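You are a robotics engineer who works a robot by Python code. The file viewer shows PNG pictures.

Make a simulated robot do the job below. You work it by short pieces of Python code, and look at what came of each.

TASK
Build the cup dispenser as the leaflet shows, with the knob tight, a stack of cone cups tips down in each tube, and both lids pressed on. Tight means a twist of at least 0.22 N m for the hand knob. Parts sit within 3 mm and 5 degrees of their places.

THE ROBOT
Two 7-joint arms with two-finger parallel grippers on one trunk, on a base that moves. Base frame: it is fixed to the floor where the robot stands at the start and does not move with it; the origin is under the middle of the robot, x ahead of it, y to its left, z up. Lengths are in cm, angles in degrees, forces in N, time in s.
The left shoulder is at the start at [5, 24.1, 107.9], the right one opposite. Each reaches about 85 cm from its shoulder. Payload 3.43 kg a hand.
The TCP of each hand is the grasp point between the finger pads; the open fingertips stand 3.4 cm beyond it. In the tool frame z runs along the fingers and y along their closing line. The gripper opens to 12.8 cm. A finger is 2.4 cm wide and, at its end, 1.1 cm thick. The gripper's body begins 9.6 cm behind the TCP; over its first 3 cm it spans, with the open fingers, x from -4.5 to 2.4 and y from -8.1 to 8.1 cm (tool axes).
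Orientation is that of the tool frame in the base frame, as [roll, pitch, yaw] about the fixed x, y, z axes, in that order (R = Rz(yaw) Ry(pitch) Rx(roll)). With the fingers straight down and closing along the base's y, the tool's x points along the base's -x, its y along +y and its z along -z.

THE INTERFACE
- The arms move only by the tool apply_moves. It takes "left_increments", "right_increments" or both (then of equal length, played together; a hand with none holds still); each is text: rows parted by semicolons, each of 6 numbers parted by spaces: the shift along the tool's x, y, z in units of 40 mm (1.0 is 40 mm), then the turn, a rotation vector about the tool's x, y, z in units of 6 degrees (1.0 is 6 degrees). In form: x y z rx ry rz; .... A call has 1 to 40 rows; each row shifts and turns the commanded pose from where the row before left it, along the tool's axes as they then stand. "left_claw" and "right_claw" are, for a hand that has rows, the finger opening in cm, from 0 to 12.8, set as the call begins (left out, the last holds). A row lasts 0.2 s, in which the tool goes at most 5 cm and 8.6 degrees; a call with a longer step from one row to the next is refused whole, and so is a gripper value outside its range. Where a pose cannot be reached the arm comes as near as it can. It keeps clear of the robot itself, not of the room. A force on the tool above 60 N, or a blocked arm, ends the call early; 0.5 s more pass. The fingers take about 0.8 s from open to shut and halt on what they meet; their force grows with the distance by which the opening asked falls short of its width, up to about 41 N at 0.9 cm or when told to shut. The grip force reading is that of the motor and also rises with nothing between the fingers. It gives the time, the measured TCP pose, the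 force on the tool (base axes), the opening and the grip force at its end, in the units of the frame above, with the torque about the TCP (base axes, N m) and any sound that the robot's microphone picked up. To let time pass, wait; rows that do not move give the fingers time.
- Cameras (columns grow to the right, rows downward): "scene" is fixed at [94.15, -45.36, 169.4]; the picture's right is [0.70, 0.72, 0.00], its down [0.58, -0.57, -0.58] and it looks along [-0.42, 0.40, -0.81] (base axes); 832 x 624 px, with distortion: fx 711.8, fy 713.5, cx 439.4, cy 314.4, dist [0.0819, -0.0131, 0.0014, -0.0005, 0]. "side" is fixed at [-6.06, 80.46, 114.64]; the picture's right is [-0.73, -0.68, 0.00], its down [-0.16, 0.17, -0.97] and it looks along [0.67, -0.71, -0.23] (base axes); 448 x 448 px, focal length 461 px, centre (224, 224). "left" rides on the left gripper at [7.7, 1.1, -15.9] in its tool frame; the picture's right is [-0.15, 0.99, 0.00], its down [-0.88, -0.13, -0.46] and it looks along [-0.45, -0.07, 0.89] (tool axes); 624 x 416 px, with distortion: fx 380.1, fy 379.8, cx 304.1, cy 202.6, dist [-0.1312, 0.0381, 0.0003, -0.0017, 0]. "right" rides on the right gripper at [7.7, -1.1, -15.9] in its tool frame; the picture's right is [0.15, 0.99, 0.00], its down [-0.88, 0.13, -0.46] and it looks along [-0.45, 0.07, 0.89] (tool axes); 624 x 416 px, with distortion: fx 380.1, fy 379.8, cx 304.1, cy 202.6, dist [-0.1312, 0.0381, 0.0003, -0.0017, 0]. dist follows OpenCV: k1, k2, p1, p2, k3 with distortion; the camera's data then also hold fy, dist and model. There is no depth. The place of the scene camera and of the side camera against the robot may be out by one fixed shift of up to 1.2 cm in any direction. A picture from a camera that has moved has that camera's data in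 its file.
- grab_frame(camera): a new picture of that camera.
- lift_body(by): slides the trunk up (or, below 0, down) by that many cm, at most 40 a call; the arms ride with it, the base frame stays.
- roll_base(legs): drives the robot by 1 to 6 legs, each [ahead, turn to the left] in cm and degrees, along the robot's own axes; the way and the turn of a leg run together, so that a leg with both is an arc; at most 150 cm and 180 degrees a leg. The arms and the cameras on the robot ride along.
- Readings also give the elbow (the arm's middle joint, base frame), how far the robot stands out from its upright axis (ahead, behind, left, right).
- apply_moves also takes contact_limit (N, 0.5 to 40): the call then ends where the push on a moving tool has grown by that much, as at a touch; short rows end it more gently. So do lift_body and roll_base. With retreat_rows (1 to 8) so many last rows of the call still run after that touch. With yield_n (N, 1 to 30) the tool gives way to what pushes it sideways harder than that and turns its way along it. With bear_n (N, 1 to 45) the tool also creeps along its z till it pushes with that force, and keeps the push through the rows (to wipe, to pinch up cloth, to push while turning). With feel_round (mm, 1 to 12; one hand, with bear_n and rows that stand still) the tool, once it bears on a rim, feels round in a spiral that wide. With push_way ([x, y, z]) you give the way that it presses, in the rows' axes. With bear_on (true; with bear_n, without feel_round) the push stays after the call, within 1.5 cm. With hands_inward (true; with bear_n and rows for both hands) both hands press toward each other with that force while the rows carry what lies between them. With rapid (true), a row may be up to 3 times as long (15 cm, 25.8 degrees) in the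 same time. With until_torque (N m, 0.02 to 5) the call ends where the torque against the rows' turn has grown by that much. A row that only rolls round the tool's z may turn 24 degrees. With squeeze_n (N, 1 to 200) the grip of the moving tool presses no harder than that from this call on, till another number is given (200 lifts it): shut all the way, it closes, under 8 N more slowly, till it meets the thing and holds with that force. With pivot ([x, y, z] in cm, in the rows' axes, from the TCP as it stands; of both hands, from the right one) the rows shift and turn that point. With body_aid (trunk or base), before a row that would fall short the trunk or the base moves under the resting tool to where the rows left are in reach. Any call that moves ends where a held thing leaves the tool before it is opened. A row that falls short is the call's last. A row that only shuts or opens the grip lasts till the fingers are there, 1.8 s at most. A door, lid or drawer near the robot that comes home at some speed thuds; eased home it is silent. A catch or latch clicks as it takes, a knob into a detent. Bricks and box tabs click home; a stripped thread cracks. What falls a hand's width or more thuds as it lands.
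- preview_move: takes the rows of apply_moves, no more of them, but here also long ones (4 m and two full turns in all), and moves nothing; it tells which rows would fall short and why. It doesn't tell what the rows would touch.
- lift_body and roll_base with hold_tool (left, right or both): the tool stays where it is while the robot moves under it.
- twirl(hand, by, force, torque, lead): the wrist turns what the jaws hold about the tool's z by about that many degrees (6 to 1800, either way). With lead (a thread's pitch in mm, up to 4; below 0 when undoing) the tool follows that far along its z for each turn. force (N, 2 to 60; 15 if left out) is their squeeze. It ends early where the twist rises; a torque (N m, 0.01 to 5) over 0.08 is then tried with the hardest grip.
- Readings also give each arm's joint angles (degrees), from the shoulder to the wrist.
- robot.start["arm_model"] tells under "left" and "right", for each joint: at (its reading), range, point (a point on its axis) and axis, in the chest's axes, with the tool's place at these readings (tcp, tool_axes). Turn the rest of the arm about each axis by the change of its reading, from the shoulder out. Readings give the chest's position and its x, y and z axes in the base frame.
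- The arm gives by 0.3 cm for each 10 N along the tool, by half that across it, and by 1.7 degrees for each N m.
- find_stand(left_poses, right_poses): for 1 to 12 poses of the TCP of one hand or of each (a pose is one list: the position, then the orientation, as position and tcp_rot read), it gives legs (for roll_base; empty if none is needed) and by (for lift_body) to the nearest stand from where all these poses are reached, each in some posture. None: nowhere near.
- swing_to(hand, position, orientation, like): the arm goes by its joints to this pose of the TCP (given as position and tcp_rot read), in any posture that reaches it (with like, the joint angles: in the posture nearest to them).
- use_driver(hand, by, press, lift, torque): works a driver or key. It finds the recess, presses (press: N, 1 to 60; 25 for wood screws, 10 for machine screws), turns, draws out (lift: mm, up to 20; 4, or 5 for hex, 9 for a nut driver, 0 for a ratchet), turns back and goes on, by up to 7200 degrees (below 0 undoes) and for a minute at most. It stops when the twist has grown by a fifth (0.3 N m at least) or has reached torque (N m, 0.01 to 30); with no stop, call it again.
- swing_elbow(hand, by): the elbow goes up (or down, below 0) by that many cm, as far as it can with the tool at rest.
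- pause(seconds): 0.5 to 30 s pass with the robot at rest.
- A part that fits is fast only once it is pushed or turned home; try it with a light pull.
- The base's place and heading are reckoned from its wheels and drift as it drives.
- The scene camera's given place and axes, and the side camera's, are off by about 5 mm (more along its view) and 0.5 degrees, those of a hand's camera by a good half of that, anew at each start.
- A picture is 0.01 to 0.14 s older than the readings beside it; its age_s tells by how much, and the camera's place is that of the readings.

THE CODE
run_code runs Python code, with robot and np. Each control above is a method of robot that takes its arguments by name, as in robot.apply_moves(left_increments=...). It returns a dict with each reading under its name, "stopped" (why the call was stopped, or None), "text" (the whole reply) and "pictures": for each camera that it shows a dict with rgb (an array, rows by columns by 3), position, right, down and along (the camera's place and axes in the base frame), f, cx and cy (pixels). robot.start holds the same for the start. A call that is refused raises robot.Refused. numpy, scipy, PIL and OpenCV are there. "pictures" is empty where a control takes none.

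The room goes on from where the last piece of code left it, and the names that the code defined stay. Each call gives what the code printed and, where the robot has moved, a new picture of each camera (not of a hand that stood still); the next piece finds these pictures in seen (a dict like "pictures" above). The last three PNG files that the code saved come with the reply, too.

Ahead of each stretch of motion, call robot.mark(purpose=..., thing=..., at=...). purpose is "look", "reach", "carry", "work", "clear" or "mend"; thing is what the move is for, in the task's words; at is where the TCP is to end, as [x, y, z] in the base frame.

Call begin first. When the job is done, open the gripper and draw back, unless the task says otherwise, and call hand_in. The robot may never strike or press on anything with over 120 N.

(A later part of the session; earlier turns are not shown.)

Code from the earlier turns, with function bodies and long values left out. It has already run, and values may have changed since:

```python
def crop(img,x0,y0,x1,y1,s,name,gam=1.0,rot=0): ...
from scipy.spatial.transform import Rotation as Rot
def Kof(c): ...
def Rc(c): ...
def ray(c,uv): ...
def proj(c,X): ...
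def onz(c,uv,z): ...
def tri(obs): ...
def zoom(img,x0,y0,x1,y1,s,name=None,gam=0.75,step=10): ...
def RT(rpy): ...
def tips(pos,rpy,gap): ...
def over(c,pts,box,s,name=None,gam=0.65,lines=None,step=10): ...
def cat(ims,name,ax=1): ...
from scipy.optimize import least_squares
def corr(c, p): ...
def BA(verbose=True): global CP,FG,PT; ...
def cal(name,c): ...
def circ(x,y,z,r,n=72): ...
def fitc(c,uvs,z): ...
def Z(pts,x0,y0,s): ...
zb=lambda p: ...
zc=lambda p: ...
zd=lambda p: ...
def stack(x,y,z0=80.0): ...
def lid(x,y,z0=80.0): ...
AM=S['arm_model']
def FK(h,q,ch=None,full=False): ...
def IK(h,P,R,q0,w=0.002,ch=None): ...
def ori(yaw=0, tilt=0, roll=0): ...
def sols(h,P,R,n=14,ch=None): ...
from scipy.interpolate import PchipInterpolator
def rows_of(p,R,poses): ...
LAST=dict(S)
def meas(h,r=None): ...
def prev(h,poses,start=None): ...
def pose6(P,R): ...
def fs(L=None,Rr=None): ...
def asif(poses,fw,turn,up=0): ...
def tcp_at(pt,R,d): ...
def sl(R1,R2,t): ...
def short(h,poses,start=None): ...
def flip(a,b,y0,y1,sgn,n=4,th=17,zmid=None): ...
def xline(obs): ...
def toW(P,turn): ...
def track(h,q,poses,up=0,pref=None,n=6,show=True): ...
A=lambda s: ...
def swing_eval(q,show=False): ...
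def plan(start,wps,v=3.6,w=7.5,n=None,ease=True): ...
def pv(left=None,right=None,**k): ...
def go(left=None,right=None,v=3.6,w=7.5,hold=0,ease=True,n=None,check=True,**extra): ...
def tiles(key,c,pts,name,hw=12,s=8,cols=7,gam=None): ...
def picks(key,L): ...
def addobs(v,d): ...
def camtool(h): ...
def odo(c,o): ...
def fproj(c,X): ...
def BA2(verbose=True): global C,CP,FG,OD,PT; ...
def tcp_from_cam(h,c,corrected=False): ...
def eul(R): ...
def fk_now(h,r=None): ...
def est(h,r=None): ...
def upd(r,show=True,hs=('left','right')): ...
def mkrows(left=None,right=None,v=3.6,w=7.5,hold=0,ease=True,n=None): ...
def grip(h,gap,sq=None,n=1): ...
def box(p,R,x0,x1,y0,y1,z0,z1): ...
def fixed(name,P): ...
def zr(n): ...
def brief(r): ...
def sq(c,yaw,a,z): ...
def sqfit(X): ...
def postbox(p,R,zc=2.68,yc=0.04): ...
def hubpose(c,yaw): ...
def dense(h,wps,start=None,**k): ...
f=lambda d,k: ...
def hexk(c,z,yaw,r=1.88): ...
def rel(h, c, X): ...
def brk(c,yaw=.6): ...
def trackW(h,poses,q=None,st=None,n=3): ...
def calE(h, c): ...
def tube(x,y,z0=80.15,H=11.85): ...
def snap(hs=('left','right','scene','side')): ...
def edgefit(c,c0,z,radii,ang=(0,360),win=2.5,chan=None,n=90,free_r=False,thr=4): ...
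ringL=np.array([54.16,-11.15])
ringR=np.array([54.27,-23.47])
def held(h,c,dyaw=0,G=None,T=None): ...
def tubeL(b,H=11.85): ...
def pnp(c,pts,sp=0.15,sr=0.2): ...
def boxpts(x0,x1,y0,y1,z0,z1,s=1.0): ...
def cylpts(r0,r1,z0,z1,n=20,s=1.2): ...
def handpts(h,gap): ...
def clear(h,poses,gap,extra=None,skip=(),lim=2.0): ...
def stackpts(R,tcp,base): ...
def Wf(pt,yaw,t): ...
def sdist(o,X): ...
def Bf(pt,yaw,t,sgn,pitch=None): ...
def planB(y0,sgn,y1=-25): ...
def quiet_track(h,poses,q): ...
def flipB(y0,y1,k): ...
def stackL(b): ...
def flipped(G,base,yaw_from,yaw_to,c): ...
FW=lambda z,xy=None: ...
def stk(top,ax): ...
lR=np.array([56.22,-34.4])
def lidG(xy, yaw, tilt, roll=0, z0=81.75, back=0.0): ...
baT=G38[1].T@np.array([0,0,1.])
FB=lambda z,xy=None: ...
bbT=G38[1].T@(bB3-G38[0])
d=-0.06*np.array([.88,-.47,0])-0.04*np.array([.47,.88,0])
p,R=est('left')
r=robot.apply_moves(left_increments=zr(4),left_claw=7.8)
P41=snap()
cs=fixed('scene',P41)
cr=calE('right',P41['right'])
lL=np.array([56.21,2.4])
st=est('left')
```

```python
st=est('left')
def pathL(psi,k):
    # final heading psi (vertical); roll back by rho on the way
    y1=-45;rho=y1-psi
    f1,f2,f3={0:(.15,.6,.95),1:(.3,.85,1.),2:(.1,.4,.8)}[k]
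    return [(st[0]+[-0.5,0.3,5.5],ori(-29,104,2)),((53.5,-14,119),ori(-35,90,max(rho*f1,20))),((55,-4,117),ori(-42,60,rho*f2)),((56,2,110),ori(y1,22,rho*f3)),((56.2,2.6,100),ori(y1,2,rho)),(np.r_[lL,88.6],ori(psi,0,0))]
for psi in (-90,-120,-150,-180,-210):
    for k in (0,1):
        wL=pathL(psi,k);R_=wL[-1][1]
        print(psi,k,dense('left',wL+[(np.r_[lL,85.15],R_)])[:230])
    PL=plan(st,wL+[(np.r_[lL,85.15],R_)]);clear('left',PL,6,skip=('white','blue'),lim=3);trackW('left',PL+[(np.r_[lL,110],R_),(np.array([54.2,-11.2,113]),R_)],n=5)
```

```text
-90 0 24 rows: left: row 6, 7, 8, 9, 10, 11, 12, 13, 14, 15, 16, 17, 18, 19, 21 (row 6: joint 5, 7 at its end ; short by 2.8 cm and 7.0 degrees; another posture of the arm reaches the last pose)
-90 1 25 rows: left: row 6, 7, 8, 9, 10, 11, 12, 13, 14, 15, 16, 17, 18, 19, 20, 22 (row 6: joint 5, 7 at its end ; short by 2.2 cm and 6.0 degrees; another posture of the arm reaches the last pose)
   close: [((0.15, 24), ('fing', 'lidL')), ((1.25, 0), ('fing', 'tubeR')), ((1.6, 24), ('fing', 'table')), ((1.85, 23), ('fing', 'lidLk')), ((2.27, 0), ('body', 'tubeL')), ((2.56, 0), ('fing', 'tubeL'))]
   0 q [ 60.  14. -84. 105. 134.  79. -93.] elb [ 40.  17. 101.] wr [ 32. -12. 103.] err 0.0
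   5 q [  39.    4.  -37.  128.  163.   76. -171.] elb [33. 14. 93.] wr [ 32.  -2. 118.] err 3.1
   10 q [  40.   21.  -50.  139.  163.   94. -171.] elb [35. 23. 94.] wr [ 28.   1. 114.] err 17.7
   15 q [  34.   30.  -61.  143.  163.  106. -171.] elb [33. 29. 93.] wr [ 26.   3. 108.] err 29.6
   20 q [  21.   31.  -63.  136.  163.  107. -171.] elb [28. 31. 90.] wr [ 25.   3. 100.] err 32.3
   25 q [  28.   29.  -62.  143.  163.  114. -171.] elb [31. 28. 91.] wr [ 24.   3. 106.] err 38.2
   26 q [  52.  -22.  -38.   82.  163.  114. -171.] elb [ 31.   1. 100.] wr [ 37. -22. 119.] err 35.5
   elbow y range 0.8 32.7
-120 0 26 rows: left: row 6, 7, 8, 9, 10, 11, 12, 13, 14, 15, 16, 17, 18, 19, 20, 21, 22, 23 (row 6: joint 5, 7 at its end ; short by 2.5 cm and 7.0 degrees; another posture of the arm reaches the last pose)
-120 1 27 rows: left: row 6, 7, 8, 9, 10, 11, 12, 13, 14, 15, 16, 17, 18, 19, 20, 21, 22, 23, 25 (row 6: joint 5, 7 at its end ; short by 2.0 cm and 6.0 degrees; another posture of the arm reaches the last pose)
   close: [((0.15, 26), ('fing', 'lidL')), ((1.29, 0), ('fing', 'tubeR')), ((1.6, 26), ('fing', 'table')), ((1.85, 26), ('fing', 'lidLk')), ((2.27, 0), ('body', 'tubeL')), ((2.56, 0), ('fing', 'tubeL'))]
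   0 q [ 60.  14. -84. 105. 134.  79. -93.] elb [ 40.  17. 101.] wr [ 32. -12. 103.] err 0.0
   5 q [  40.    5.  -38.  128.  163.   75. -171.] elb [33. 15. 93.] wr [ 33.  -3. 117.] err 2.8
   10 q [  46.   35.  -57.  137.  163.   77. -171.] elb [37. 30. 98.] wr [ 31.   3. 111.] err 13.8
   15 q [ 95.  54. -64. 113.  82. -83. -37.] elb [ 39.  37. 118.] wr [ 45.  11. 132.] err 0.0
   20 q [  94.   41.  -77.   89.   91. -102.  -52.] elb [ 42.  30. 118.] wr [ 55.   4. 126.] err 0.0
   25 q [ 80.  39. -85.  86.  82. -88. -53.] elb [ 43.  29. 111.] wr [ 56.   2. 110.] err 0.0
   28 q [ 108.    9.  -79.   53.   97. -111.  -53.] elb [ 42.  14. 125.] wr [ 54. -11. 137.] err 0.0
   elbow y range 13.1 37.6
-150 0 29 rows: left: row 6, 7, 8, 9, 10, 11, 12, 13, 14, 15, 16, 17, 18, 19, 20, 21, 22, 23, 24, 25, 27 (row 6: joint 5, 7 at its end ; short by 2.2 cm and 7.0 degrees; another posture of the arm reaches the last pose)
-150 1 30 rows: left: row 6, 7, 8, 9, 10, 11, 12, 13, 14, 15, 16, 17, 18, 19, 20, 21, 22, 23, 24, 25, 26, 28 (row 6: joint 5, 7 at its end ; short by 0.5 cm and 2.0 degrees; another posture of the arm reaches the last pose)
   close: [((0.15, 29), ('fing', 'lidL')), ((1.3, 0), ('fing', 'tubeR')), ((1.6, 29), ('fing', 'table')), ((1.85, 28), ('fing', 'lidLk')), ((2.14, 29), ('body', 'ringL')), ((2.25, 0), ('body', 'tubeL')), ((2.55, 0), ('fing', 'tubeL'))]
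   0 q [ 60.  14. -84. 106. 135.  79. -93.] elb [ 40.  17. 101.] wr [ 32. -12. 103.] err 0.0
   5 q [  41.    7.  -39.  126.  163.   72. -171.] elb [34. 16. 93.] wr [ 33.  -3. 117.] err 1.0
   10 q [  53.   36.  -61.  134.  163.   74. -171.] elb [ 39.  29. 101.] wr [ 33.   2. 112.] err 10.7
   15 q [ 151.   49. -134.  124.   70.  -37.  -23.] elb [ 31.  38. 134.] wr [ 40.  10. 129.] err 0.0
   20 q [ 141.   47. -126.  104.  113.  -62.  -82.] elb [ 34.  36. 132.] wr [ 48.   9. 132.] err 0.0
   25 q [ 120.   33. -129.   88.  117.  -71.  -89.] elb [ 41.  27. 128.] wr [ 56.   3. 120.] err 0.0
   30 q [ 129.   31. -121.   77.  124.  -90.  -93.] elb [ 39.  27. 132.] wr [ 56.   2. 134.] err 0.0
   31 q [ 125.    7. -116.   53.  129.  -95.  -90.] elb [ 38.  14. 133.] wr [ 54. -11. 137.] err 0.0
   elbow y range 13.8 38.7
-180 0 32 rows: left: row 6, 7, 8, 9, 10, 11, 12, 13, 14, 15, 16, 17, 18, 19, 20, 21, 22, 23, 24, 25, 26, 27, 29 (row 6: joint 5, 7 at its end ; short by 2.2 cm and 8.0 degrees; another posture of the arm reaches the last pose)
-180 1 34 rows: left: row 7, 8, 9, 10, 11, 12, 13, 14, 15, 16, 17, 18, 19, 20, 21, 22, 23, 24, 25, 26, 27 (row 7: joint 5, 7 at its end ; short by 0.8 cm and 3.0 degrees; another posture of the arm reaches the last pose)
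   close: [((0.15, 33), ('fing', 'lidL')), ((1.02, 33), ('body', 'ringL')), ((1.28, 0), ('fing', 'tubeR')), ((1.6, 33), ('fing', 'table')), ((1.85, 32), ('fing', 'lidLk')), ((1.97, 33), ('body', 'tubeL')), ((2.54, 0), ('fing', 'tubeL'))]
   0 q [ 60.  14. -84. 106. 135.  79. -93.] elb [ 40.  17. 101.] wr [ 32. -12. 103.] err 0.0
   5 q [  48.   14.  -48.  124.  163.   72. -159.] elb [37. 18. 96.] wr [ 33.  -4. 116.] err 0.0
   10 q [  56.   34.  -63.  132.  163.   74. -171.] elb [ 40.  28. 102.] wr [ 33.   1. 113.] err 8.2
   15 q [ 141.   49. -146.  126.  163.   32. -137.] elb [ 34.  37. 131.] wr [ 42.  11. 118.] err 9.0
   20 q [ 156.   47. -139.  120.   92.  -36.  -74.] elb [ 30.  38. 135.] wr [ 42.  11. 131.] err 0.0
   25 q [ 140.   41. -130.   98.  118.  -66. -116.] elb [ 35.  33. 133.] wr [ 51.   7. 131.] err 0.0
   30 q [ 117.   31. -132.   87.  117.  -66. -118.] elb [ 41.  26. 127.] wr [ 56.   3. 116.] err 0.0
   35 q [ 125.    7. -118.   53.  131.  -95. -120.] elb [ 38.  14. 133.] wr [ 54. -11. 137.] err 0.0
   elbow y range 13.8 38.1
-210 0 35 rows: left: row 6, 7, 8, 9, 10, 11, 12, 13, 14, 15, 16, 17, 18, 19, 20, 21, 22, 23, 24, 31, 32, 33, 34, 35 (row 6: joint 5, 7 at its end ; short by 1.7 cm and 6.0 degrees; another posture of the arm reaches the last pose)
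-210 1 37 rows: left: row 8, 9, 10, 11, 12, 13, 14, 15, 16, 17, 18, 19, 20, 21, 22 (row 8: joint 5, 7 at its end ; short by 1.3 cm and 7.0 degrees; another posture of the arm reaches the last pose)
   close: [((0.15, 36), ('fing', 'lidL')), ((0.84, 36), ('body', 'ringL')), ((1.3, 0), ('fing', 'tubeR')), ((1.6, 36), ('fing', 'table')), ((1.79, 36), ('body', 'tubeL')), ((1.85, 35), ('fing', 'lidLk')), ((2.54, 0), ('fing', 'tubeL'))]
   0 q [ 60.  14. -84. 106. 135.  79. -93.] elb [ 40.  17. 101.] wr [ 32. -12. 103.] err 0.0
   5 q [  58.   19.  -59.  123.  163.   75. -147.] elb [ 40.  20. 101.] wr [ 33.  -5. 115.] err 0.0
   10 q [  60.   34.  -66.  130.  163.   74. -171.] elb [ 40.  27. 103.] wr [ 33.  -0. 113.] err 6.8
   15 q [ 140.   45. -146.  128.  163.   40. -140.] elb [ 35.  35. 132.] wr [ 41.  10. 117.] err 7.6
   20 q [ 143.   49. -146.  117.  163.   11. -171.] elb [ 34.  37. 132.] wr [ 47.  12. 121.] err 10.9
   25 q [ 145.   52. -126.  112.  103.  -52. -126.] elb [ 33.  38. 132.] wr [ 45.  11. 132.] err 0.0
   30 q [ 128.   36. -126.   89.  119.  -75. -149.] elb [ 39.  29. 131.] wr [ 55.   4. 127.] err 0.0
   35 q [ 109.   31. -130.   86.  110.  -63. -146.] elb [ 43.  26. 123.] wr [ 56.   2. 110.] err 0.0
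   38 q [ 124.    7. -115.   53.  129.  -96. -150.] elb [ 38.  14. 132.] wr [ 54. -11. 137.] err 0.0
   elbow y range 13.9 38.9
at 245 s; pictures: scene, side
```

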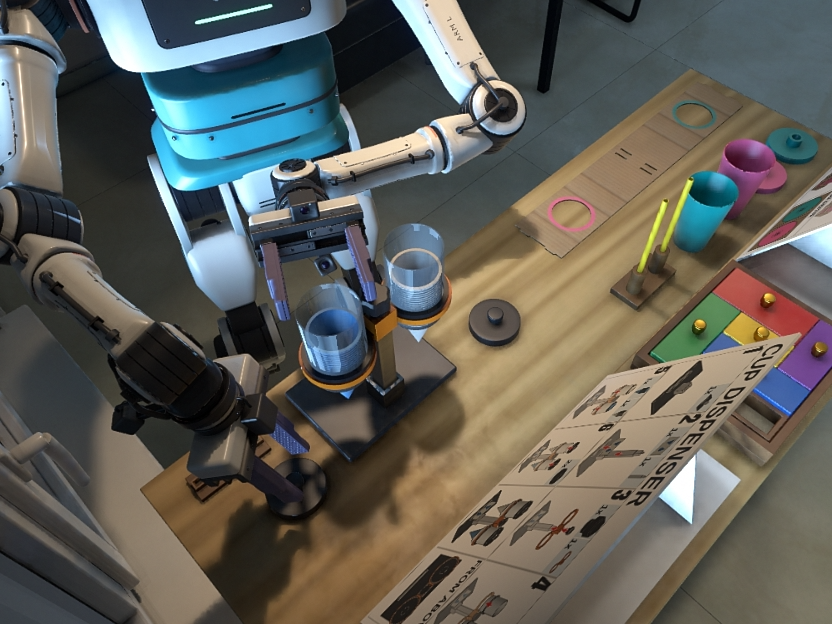

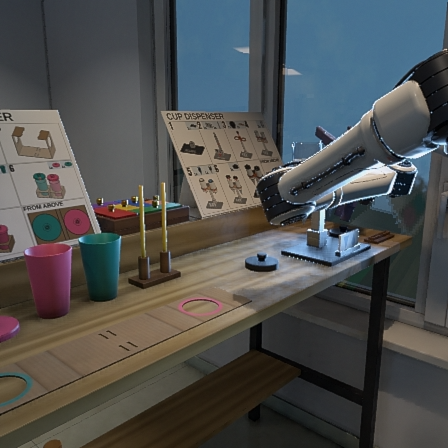

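```python
print(np.array(AM['left']['range']))
A_=np.array(LAST['chest axes']).T;c0=np.array(LAST['chest position'])
def fkw(h,q):
    o=FK(h,q,np.zeros(3));return (A_@o[0]+c0,A_@o[1])
def ikw(h,pose,q0,wq=0.01):
    rg=np.array(AM[h]['range']);Pp=A_.T@(np.array(pose[0])-c0);Rr=A_.T@pose[1]
    def r_(x):
        pp,Rx=FK(h,x,np.zeros(3));return np.r_[(pp-Pp)*5,Rot.from_matrix(Rx@Rr.T).as_rotvec()*150,wq*(x-q0)]
    s=least_squares(r_,np.clip(q0,rg[:,0]+1.1,rg[:,1]-1.1),bounds=(rg[:,0]+1,rg[:,1]-1));return s.x,np.linalg.norm(s.fun[:6])/5
q0=np.array(LAST['left_joint angles']);print(fkw('left',q0)[0],st[0])
q1,e=ikw('left',(st[0]+[-0.8,0.8,6],ori(-30,108,0)),q0);print(q1.round(),e)
for psi in (-90,-110):
    q3,e=ikw('left',((56.2,2.8,104),ori(psi,0,0)),np.array([90,41,-80,88,90,-98,-30.]));print(q3.round(),e)
    qs=[q1+(q3-q1)*t for t in np.linspace(0,1,11)]
    for q in qs:
        p_,R_=fkw('left',q);print('   ',p_.round(1),R_[:,2].round(2))
```

```text
[[ -66.  170.]
 [ -23.  147.]
 [-147.  147.]
 [   2.  144.]
 [-164.  164.]
 [-115.  115.]
 [-172.  172.]]
[ 52.18 -22.56 108.58] [ 52.16 -22.47 108.73]
[ 64.  16. -81. 112. 141.  79. -97.] 0.00026821545128143446
[  97.   38.  -79.   83.   94. -106.  -24.] 0.00015544802130033843
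    [ 51.4 -21.7 114.7] [ 0.82 -0.48  0.31]
    [ 49.6 -25.6 118.4] [ 0.63 -0.65  0.43]
    [ 47.1 -28.8 120.1] [ 0.4  -0.8   0.45]
    [ 44.7 -30.8 119.5] [ 0.17 -0.92  0.36]
    [ 43.2 -31.5 116.9] [-0.01 -0.98  0.18]
    [ 43.2 -30.4 113. ] [-0.12 -0.99 -0.07]
    [ 44.8 -27.4 108.7] [-0.16 -0.92 -0.35]
    [ 47.7 -22.3 105. ] [-0.13 -0.78 -0.61]
    [ 51.2 -15.2 102.6] [-0.07 -0.56 -0.82]
    [ 54.3  -6.6 102.2] [-0.02 -0.29 -0.96]
    [ 56.2   2.8 104. ] [ 0. -0. -1.]
[  97.   38.  -78.   83.   93. -106.  -44.] 0.00027702361748554847
    [ 51.4 -21.7 114.7] [ 0.82 -0.48  0.31]
    [ 49.6 -25.6 118.4] [ 0.63 -0.65  0.43]
    [ 47.1 -28.7 120.1] [ 0.4  -0.8   0.45]
    [ 44.6 -30.8 119.5] [ 0.17 -0.92  0.36]
    [ 43.1 -31.5 117. ] [-0.01 -0.98  0.18]
    [ 43.1 -30.4 113.1] [-0.12 -0.99 -0.07]
    [ 44.8 -27.4 108.8] [-0.16 -0.92 -0.35]
    [ 47.7 -22.3 105. ] [-0.13 -0.78 -0.61]
    [ 51.2 -15.2 102.6] [-0.07 -0.56 -0.82]
    [ 54.3  -6.6 102.2] [-0.02 -0.29 -0.96]
    [ 56.2   2.8 104. ] [ 0. -0. -1.]
at 245 s; pictures: none, as the robot has not moved
```

```python
def wristpath(psi,Pw,n=12):
    q3,e=ikw('left',(Pw[-1],ori(psi,0,0)),np.array([92,39,-80,86,92,-102,-30.]))
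    Pw=np.array(Pw,float);s=np.r_[0,np.cumsum(np.linalg.norm(np.diff(Pw,axis=0),axis=1))];s/=s[-1];fp=PchipInterpolator(s,Pw)
    out=[];
    for t in np.linspace(0,1,n+1)[1:]:
        qi=q1+(q3-q1)*t
        def r_(x):
            q=np.r_[x,qi[4:]];return np.r_[(fkw('left',q)[0]-fp(t))*5,0.02*(x-qi[:4])]
        x=least_squares(r_,qi[:4]).x;q=np.r_[x,qi[4:]];out.append((q,fkw('left',q)))
    return out
p1=st[0]+[-0.8,0.8,6]
for psi in (-90,-105):
    W=wristpath(psi,[p1,(52,-15,116.5),(54,-6,116),(55.8,1,112),(56.2,2.8,105)])
    for q,(p_,R_) in W: print(q.round(),p_.round(1),R_[:,2].round(2))
    R3=ori(psi,0,0)
    wL=[(p1,ori(-30,108,0))]+[w[1] for w in W[:-1]]+[((56.2,2.8,105),R3),(np.r_[lL,88.6],R3)]
    print(dense('left',wL+[(np.r_[lL,85.15],R3)]))
    PL=plan(st,wL+[(np.r_[lL,85.15],R3)]);print(len(PL));clear('left',PL,6,skip=('white','blue'),lim=4);trackW('left',PL,n=3)
```

```text
[ 63.  29. -79. 118. 137.  63. -91.] [ 51.5 -19.1 115.7] [ 0.7  -0.61  0.38]
[ 64.  40. -78. 120. 133.  48. -85.] [ 51.8 -16.6 116.4] [ 0.57 -0.72  0.39]
[ 67.  51. -78. 121. 129.  32. -79.] [ 52.1 -14.  116.5] [ 0.45 -0.83  0.34]
[ 71.  59. -78. 121. 125.  17. -73.] [ 52.7 -11.4 116.4] [ 0.36 -0.91  0.23]
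[ 77.  66. -77. 120. 121.   1. -67.] [ 53.3  -8.8 116.3] [ 0.3  -0.95  0.08]
[ 82.  69. -76. 118. 117. -14. -61.] [ 53.9  -6.3 116. ] [ 0.27 -0.96 -0.1 ]
[ 88.  71. -75. 115. 114. -30. -54.] [ 54.6  -3.8 115.4] [ 0.26 -0.92 -0.28]
[ 92.  70. -74. 112. 110. -45. -48.] [ 55.2  -1.2 114.1] [ 0.26 -0.84 -0.47]
[ 96.  66. -75. 108. 106. -61. -42.] [ 55.7   0.7 112.4] [ 0.24 -0.71 -0.66]
[ 99.  59. -76. 102. 102. -76. -36.] [ 56.    1.7 110.5] [ 0.2  -0.53 -0.82]
[100.  49. -77.  95.  98. -92. -30.] [ 56.1   2.5 108. ] [ 0.13 -0.28 -0.95]
[  98.   37.  -78.   82.   94. -107.  -24.] [ 56.2   2.8 105. ] [ 0.  0. -1.]
30 rows: every row is in reach
30
   close: [((0.15, 29), ('fing', 'lidL')), ((1.27, 0), ('fing', 'tubeR')), ((1.6, 29), ('fing', 'table')), ((1.85, 28), ('fing', 'lidLk')), ((2.24, 0), ('body', 'tubeL')), ((2.56, 0), ('fing', 'tubeL')), ((2.8, 4), ('cam', 'ringL')), ((3.03, 4), ('cam', 'tubeL')), ((3.49, 0), ('fing', 'post'))]
   0 q [ 60.  14. -84. 105. 134.  79. -92.] elb [ 40.  17. 101.] wr [ 32. -12. 102.] err 0.0
   3 q [ 65.  27. -81. 117. 138.  67. -91.] elb [ 41.  23. 104.] wr [ 35.  -6. 107.] err 0.0
   6 q [ 69.  50. -81. 121. 129.  35. -77.] elb [ 40.  35. 108.] wr [ 41.   5. 108.] err 0.0
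   9 q [ 76.  66. -77. 120. 125.   2. -71.] elb [ 36.  42. 113.] wr [ 46.  14. 114.] err 0.0
   12 q [ 95.  71. -83. 115. 117. -28. -56.] elb [ 34.  44. 117.] wr [ 48.  18. 122.] err 0.0
   15 q [105.  68. -86. 109. 110. -54. -45.] elb [ 35.  43. 119.] wr [ 50.  18. 127.] err 0.0
   18 q [111.  57. -91. 100. 106. -74. -36.] elb [ 38.  38. 122.] wr [ 52.  13. 130.] err 0.0
   21 q [113.  44. -97.  89. 106. -90. -29.] elb [ 40.  32. 125.] wr [ 54.   6. 130.] err 0.0
   24 q [ 107.   38. -103.   85.  104.  -89.  -25.] elb [ 42.  29. 123.] wr [ 56.   3. 123.] err 0.0
   27 q [  97.   38. -107.   86.   97.  -78.  -23.] elb [ 43.  29. 118.] wr [ 56.   2. 112.] err 0.0
   29 q [  94.   37. -108.   85.   94.  -74.  -23.] elb [ 43.  28. 117.] wr [ 56.   2. 109.] err 0.0
   elbow y range 17.1 43.8
[ 63.  29. -79. 118. 137.  63. -93.] [ 51.5 -19.1 115.7] [ 0.7  -0.61  0.38]
[ 64.  40. -78. 120. 133.  48. -88.] [ 51.8 -16.6 116.4] [ 0.57 -0.72  0.39]
[ 67.  50. -78. 121. 129.  32. -83.] [ 52.1 -14.  116.5] [ 0.45 -0.83  0.34]
[ 71.  59. -77. 121. 125.  17. -78.] [ 52.7 -11.4 116.4] [ 0.36 -0.91  0.23]
[ 77.  66. -77. 120. 121.   1. -73.] [ 53.3  -8.8 116.3] [ 0.3  -0.95  0.08]
[ 82.  69. -76. 118. 117. -14. -68.] [ 53.9  -6.3 116. ] [ 0.27 -0.96 -0.1 ]
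[ 87.  71. -75. 115. 114. -30. -63.] [ 54.6  -3.8 115.4] [ 0.26 -0.92 -0.28]
[ 92.  70. -74. 112. 110. -45. -58.] [ 55.2  -1.2 114.1] [ 0.26 -0.84 -0.47]
[ 96.  66. -74. 108. 106. -61. -53.] [ 55.7   0.7 112.4] [ 0.24 -0.71 -0.66]
[ 99.  59. -76. 102. 102. -76. -49.] [ 56.    1.7 110.5] [ 0.2  -0.53 -0.82]
[100.  49. -77.  95.  98. -92. -44.] [ 56.1   2.5 108. ] [ 0.13 -0.28 -0.95]
[  98.   37.  -78.   82.   94. -107.  -39.] [ 56.2   2.8 105. ] [ 0.  0. -1.]
30 rows: every row is in reach
30
   close: [((0.15, 29), ('fing', 'lidL')), ((1.28, 0), ('fing', 'tubeR')), ((1.6, 29), ('fing', 'table')), ((1.85, 28), ('fing', 'lidLk')), ((2.24, 0), ('body', 'tubeL')), ((2.56, 0), ('fing', 'tubeL')), ((2.92, 4), ('cam', 'ringL')), ((3.03, 4), ('cam', 'tubeL')), ((3.51, 0), ('fing', 'post'))]
   0 q [ 60.  14. -84. 105. 134.  79. -92.] elb [ 40.  17. 101.] wr [ 32. -12. 102.] err 0.0
   3 q [ 65.  27. -81. 117. 138.  67. -92.] elb [ 42.  24. 104.] wr [ 35.  -6. 107.] err 0.0
   6 q [ 70.  50. -82. 121. 129.  36. -81.] elb [ 40.  35. 109.] wr [ 41.   5. 108.] err 0.0
   9 q [ 75.  65. -77. 120. 122.   4. -74.] elb [ 36.  41. 112.] wr [ 46.  13. 114.] err 0.0
   12 q [ 91.  71. -80. 115. 116. -26. -66.] elb [ 34.  44. 116.] wr [ 48.  18. 121.] err 0.0
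   15 q [102.  68. -83. 109. 110. -53. -56.] elb [ 35.  43. 119.] wr [ 50.  18. 127.] err 0.0
   18 q [109.  58. -88. 101. 105. -74. -49.] elb [ 38.  39. 122.] wr [ 51.  13. 130.] err 0.0
   21 q [111.  44. -94.  89. 105. -91. -43.] elb [ 41.  32. 124.] wr [ 54.   6. 130.] err 0.0
   24 q [ 106.   39. -100.   85.  102.  -91.  -39.] elb [ 42.  29. 122.] wr [ 56.   3. 123.] err 0.0
   27 q [  96.   38. -105.   87.   95.  -79.  -38.] elb [ 43.  29. 118.] wr [ 56.   2. 112.] err 0.0
   29 q [  92.   38. -106.   85.   93.  -76.  -38.] elb [ 43.  28. 116.] wr [ 56.   2. 109.] err 0.0
   elbow y range 17.1 43.8
at 245 s; pictures: scene, side
```

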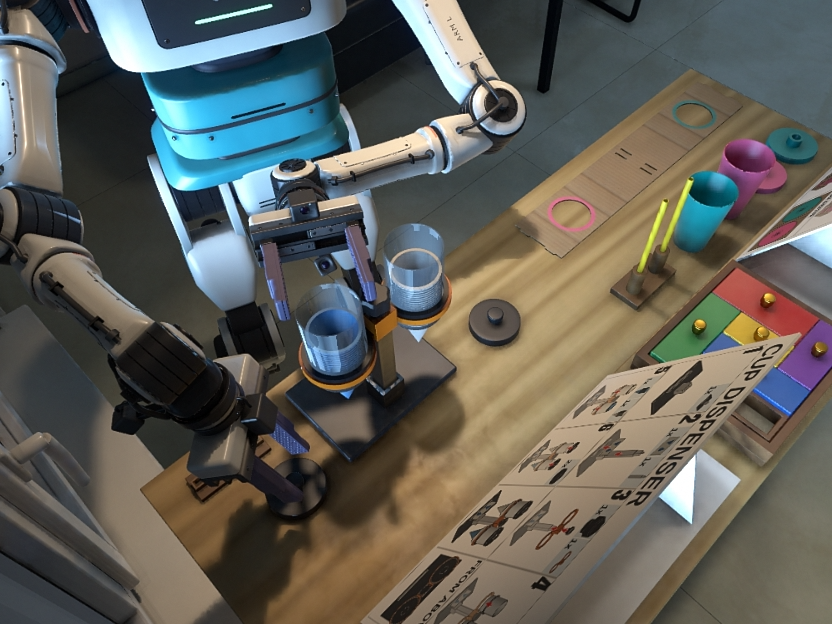

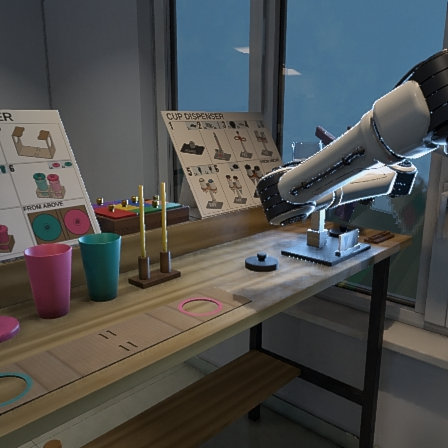

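```python
st=est('left');p1=st[0]+[-1.2,1.0,6.5];q1,e=ikw('left',(p1,ori(-30,108,0)),q0)
lL=np.array([56.21,2.38]);psi=-90;R3=ori(psi,0,0)
W=wristpath(psi,[p1,(51.2,-15,117.5),(53.5,-6,117),(55.8,1,112.5),(56.2,2.8,105)])
wL=[(p1,ori(-30,108,0))]+[w[1] for w in W[:-1]]+[((56.2,2.7,105),R3),(np.r_[lL,87.6],R3)]
PL=plan(st,wL);print(len(PL));clear('left',PL,7.8,skip=('white','blue'),lim=4)
robot.mark(purpose='reach',thing='lid for the left tube',at=[*lL,87.6])
r=go(left=wL,left_claw=4.6)
P42=snap()
```

```text
30
   close: [((1.59, 0), ('fing', 'tubeR')), ((1.69, 0), ('fing', 'tubeL')), ((2.3, 0), ('body', 'tubeL')), ((2.6, 29), ('fing', 'lidL')), ((2.98, 29), ('fing', 'lidLk')), ((3.34, 0), ('fing', 'post')), ((3.65, 4), ('cam', 'ringL')), ((3.65, 4), ('cam', 'tubeL'))]
t 251.5 stopped: None
  left [56.24, 2.13, 87.82] [180.0, 0.3, 90.0] F [1.1, 0.3, 0.5] T [-0.03, 0.01, 0.0] gap 4.56 gf 0.0 
    q [97.1, 37.1, -108.9, 85.8, 97.1, -75.7, -23.2] elb [42.89, 28.34, 118.66]
at 251 s; pictures: scene, left, side
```

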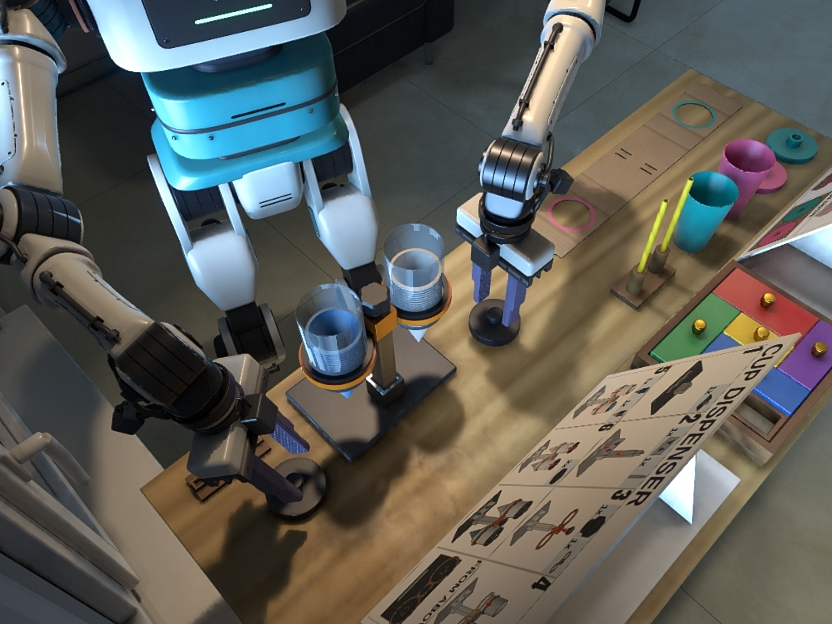

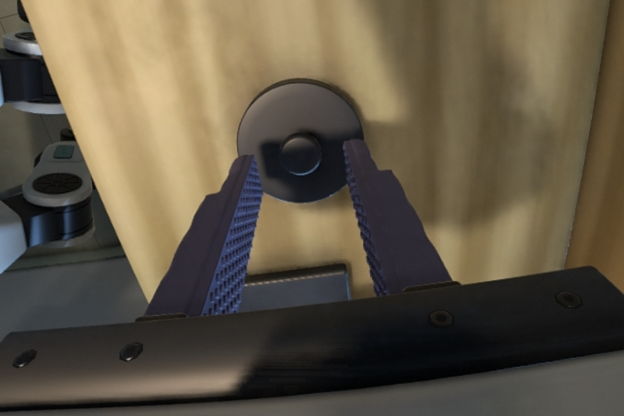

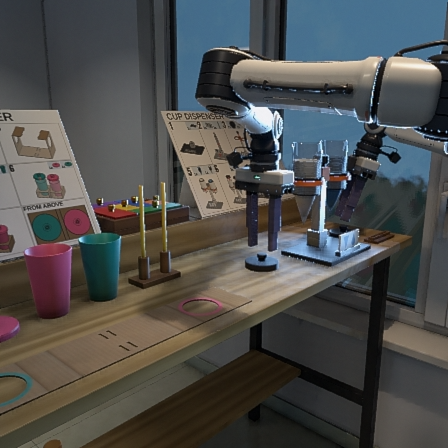

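```python
cl=calE('left',P42['left']);cr=calE('right',P42['right']);cs=fixed('scene',P42)
eL=edgefit(cl,lL,81.55,[3.8,3.8],[(235,305),(-25,15)],win=4,thr=1.5);kL=edgefit(cl,lL,83.0,[1.15],[(0,360)],win=4,thr=1.0,free_r=True);bL=edgefit(cl,lL,80.15,[3.8],[(50,130)],win=4,thr=1.5);print(eL,kL,bL,est('left')[0])
eR=edgefit(cr,lR,81.55,[3.8],[(-60,150)],win=4,thr=1.5,free_r=True);kR=edgefit(cr,lR+[-.1,-.2],83.0,[1.15],[(0,360)],win=4,thr=1.0,free_r=True);print(eR,kR,est('right')[0])
cat([over(cl,None,(225,65,380,215),6,None,0.55,[circ(*kL[:2],81.55,3.8),circ(*kL[:2],80.15,3.8),circ(*kL[:2],83,1.15),circ(*kL[:2],81.55,1.15)]),over(cl,None,(225,65,380,215),6,None,0.55)],'a.png')
mRm=edgefit(cs,ringR,107.4,[3.45],[(50,215)],win=3,thr=2);mLm=edgefit(cs,ringL,107.4,[3.45],[(50,215)],win=3,thr=2);print(mRm,mLm)
over(cs,None,(285,215,465,410),6,'b.png',0.7,[circ(*mRm[:2],107.4,3.45),circ(*mLm[:2],107.4,3.45),circ(*mRm[:2],103.2,3.1),circ(*mLm[:2],103.2,3.1)]);
```

```text
[ 56.16   2.38   0.     0.02 158.  ] [56.17  2.25 -0.01  0.03 89.  ] [56.4   2.29  0.    0.04 90.  ] [56.19  2.13 87.74]
[ 56.11 -34.62  -0.01   0.02  84.  ] [ 56.12 -34.57   0.04   0.02  81.  ] [ 55.97 -34.63  88.49]
[ 54.38 -23.51   0.     0.05  88.  ] [ 54.13 -11.23   0.     0.04  89.  ]
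at 251 s; pictures: a.png, b.png
```

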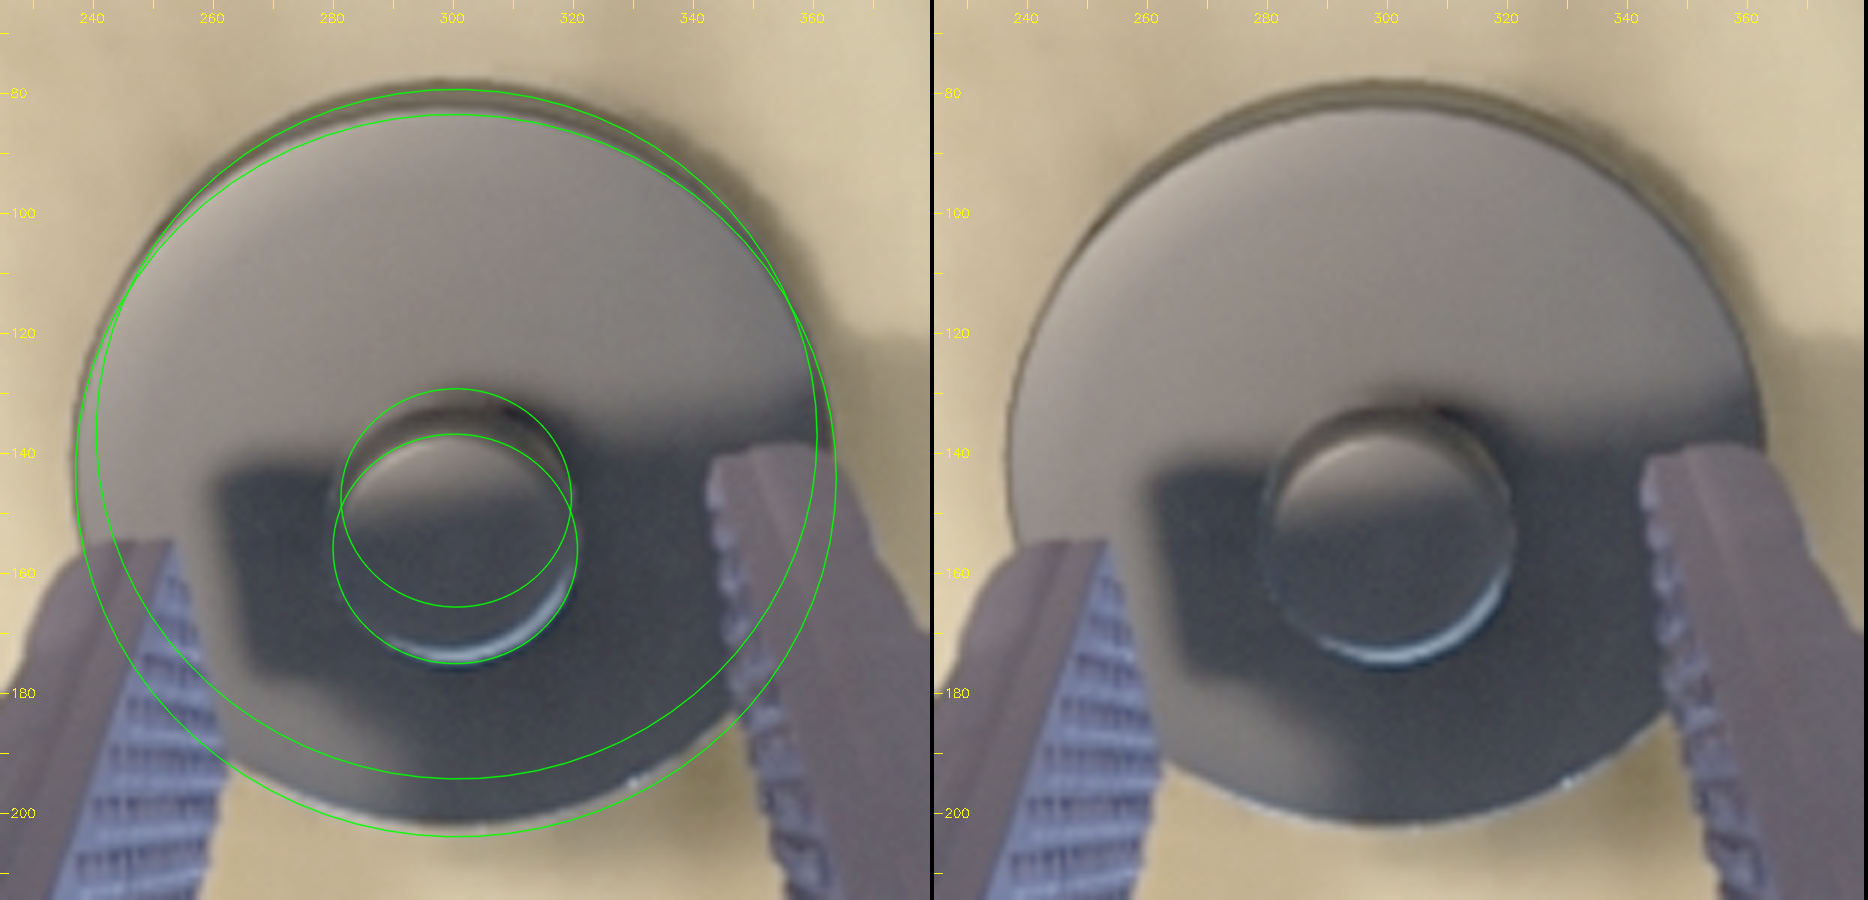

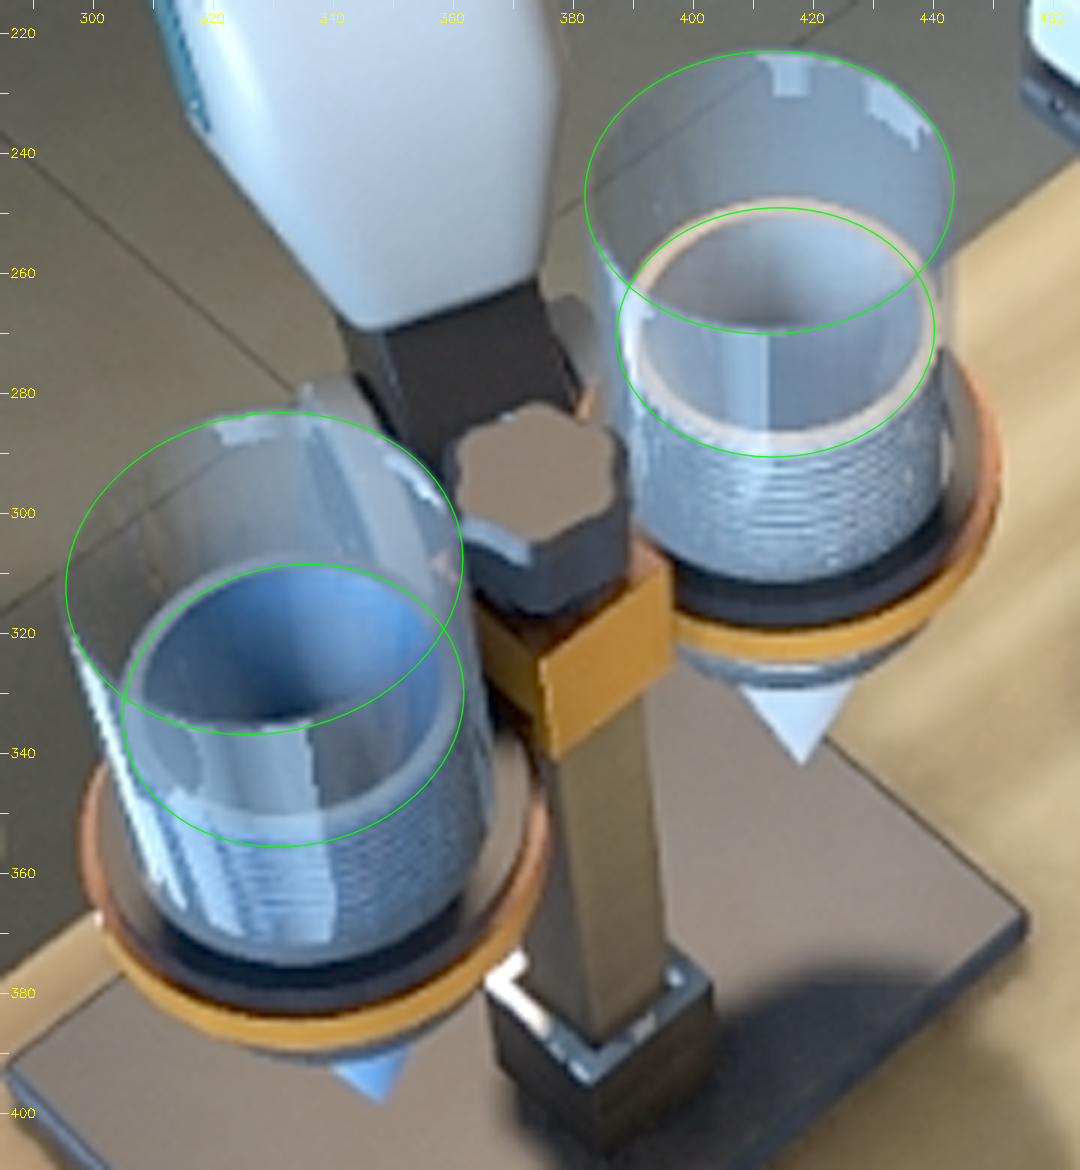

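```python
lR=np.array([56.12,-34.6]);lL=np.array([56.17,2.32])
GR=lidG(lR,45,18,z0=81.3,back=0.3)
robot.mark(purpose='reach',thing='lid for the right tube',at=list(GR[0]+[0,0,.25]))
r=go(right=[(GR[0]+[0,0,1.2],GR[1]),GR],v=0.5,contact_limit=3)
pr,Rr=est('right');print('corner',pr+3.4*Rr[:,2]+1.2*Rr[:,0])
robot.mark(purpose='reach',thing='lid for the left tube',at=[*lL,84.95])
r=go(left=[((*lL,86.0),R3),((*lL,84.7),R3)],v=0.5,contact_limit=3)
pl,Rl=est('left');print('tips',pl+3.4*Rl[:,2])
```

```text
t 253.7 stopped: None
  right [55.91, -34.62, 85.16] [180.0, 18.1, -134.8] F [-0.1, -0.4, 2.1] T [0.0, 0.01, 0.02] gap 5.06 gf 0.1 
    q [65.1, 13.7, -46.2, 49.1, 59.4, -85.3, -42.5] elb [20.57, -39.54, 104.4]
corner [ 55.87 -34.76  81.46]
t 256.0 stopped: stopped in row 8 (left hand): the force on the tool changed by as much as was asked; the commanded pose now lies on the row's line, as far along as the tool got
  left [56.19, 2.41, 84.99] [179.7, 0.0, 90.0] F [0.3, -0.3, 0.0] T [0.03, -0.01, 0.0] gap 4.56 gf 0.1 
    q [95.9, 36.7, -111.8, 85.8, 96.1, -72.1, -22.8] elb [42.92, 28.25, 117.5]
tips [56.14  2.41 81.53]
at 256 s; pictures: scene, right, left, side
```

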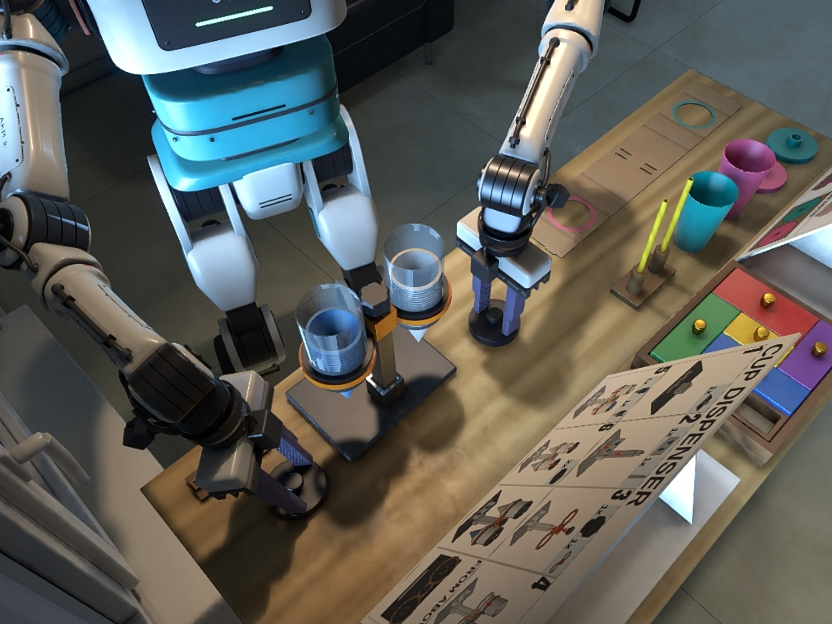

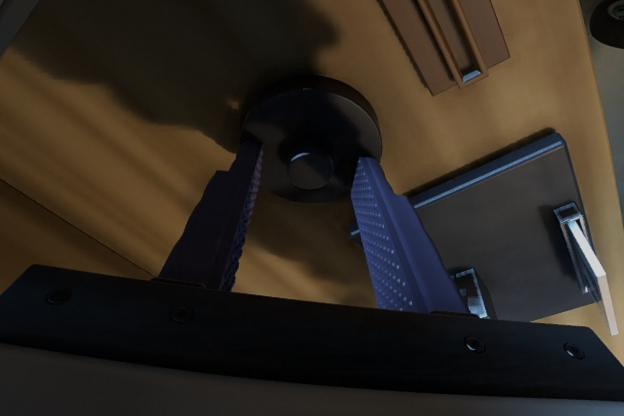

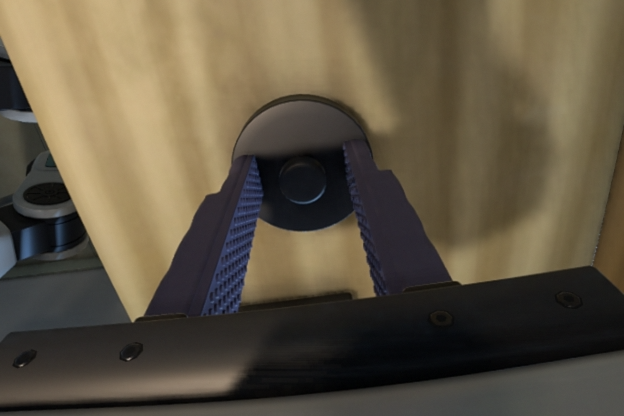

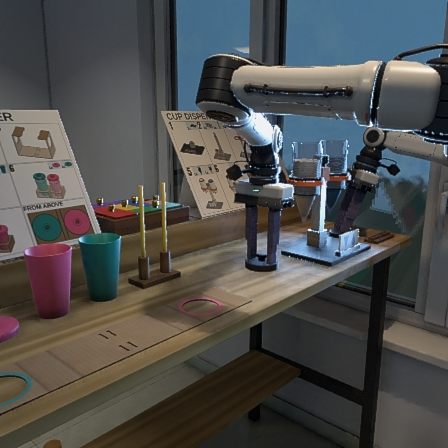

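```python
pr,Rr=est('right')
up=Rr.T@np.array([0,0,0.12])/4
robot.mark(purpose='reach',thing='the two lids',at=list(pr))
r=robot.apply_moves(left_increments=zr(6),right_increments='%.4f %.4f %.4f 0 0 0;'%tuple(up)+zr(5),left_claw=0,right_claw=0,squeeze_n=200);upd(r,True)
P43=snap()
cl=calE('left',P43['left']);cr=calE('right',P43['right']);cs=fixed('scene',P43)
eL=edgefit(cl,lL,81.5,[3.8,3.8,3.8],[(215,250),(290,330),(-20,30)],win=4,thr=1.5);print(eL,est('left')[0])
eR=edgefit(cr,lR,81.5,[3.8,3.8],[(-60,0),(90,150)],win=4,thr=1.5);print(eR,est('right')[0])
cat([over(cl,None,(220,85,385,245),6,None,0.55,[circ(*eL[:2],81.5,3.8),circ(*eL[:2],80.15,3.8)]),over(cr,None,(230,60,395,220),6,None,0.45,[circ(*eR[:2],81.5,3.8),circ(*eR[:2],80.15,3.8)])],'a.png')
```

```text
t 257.3 stopped: None
  left [56.21, 2.4, 84.99] [179.8, 0.0, 90.0] F [0.3, 1.2, 2.3] T [0.01, 0.08, 0.04] gap 2.2 gf 40.9 
    q [95.9, 36.7, -111.7, 85.6, 96.2, -72.2, -23.0] elb [43.2, 28.32, 117.33]
  right [55.88, -34.58, 85.24] [-180.0, 18.2, -134.8] F [0.3, -0.6, 1.0] T [-0.02, 0.0, 0.01] gap 2.15 gf 41.2 
    q [65.4, 13.9, -46.1, 49.6, 59.5, -85.9, -42.1] elb [20.94, -39.72, 104.34]
[ 56.19   2.22   0.     0.02 179.  ] [56.12  2.45 84.96]
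[ 56.1  -34.4    0.     0.01 158.  ] [ 55.88 -34.61  85.22]
at 257 s; pictures: scene, right, left, side, a.png
```

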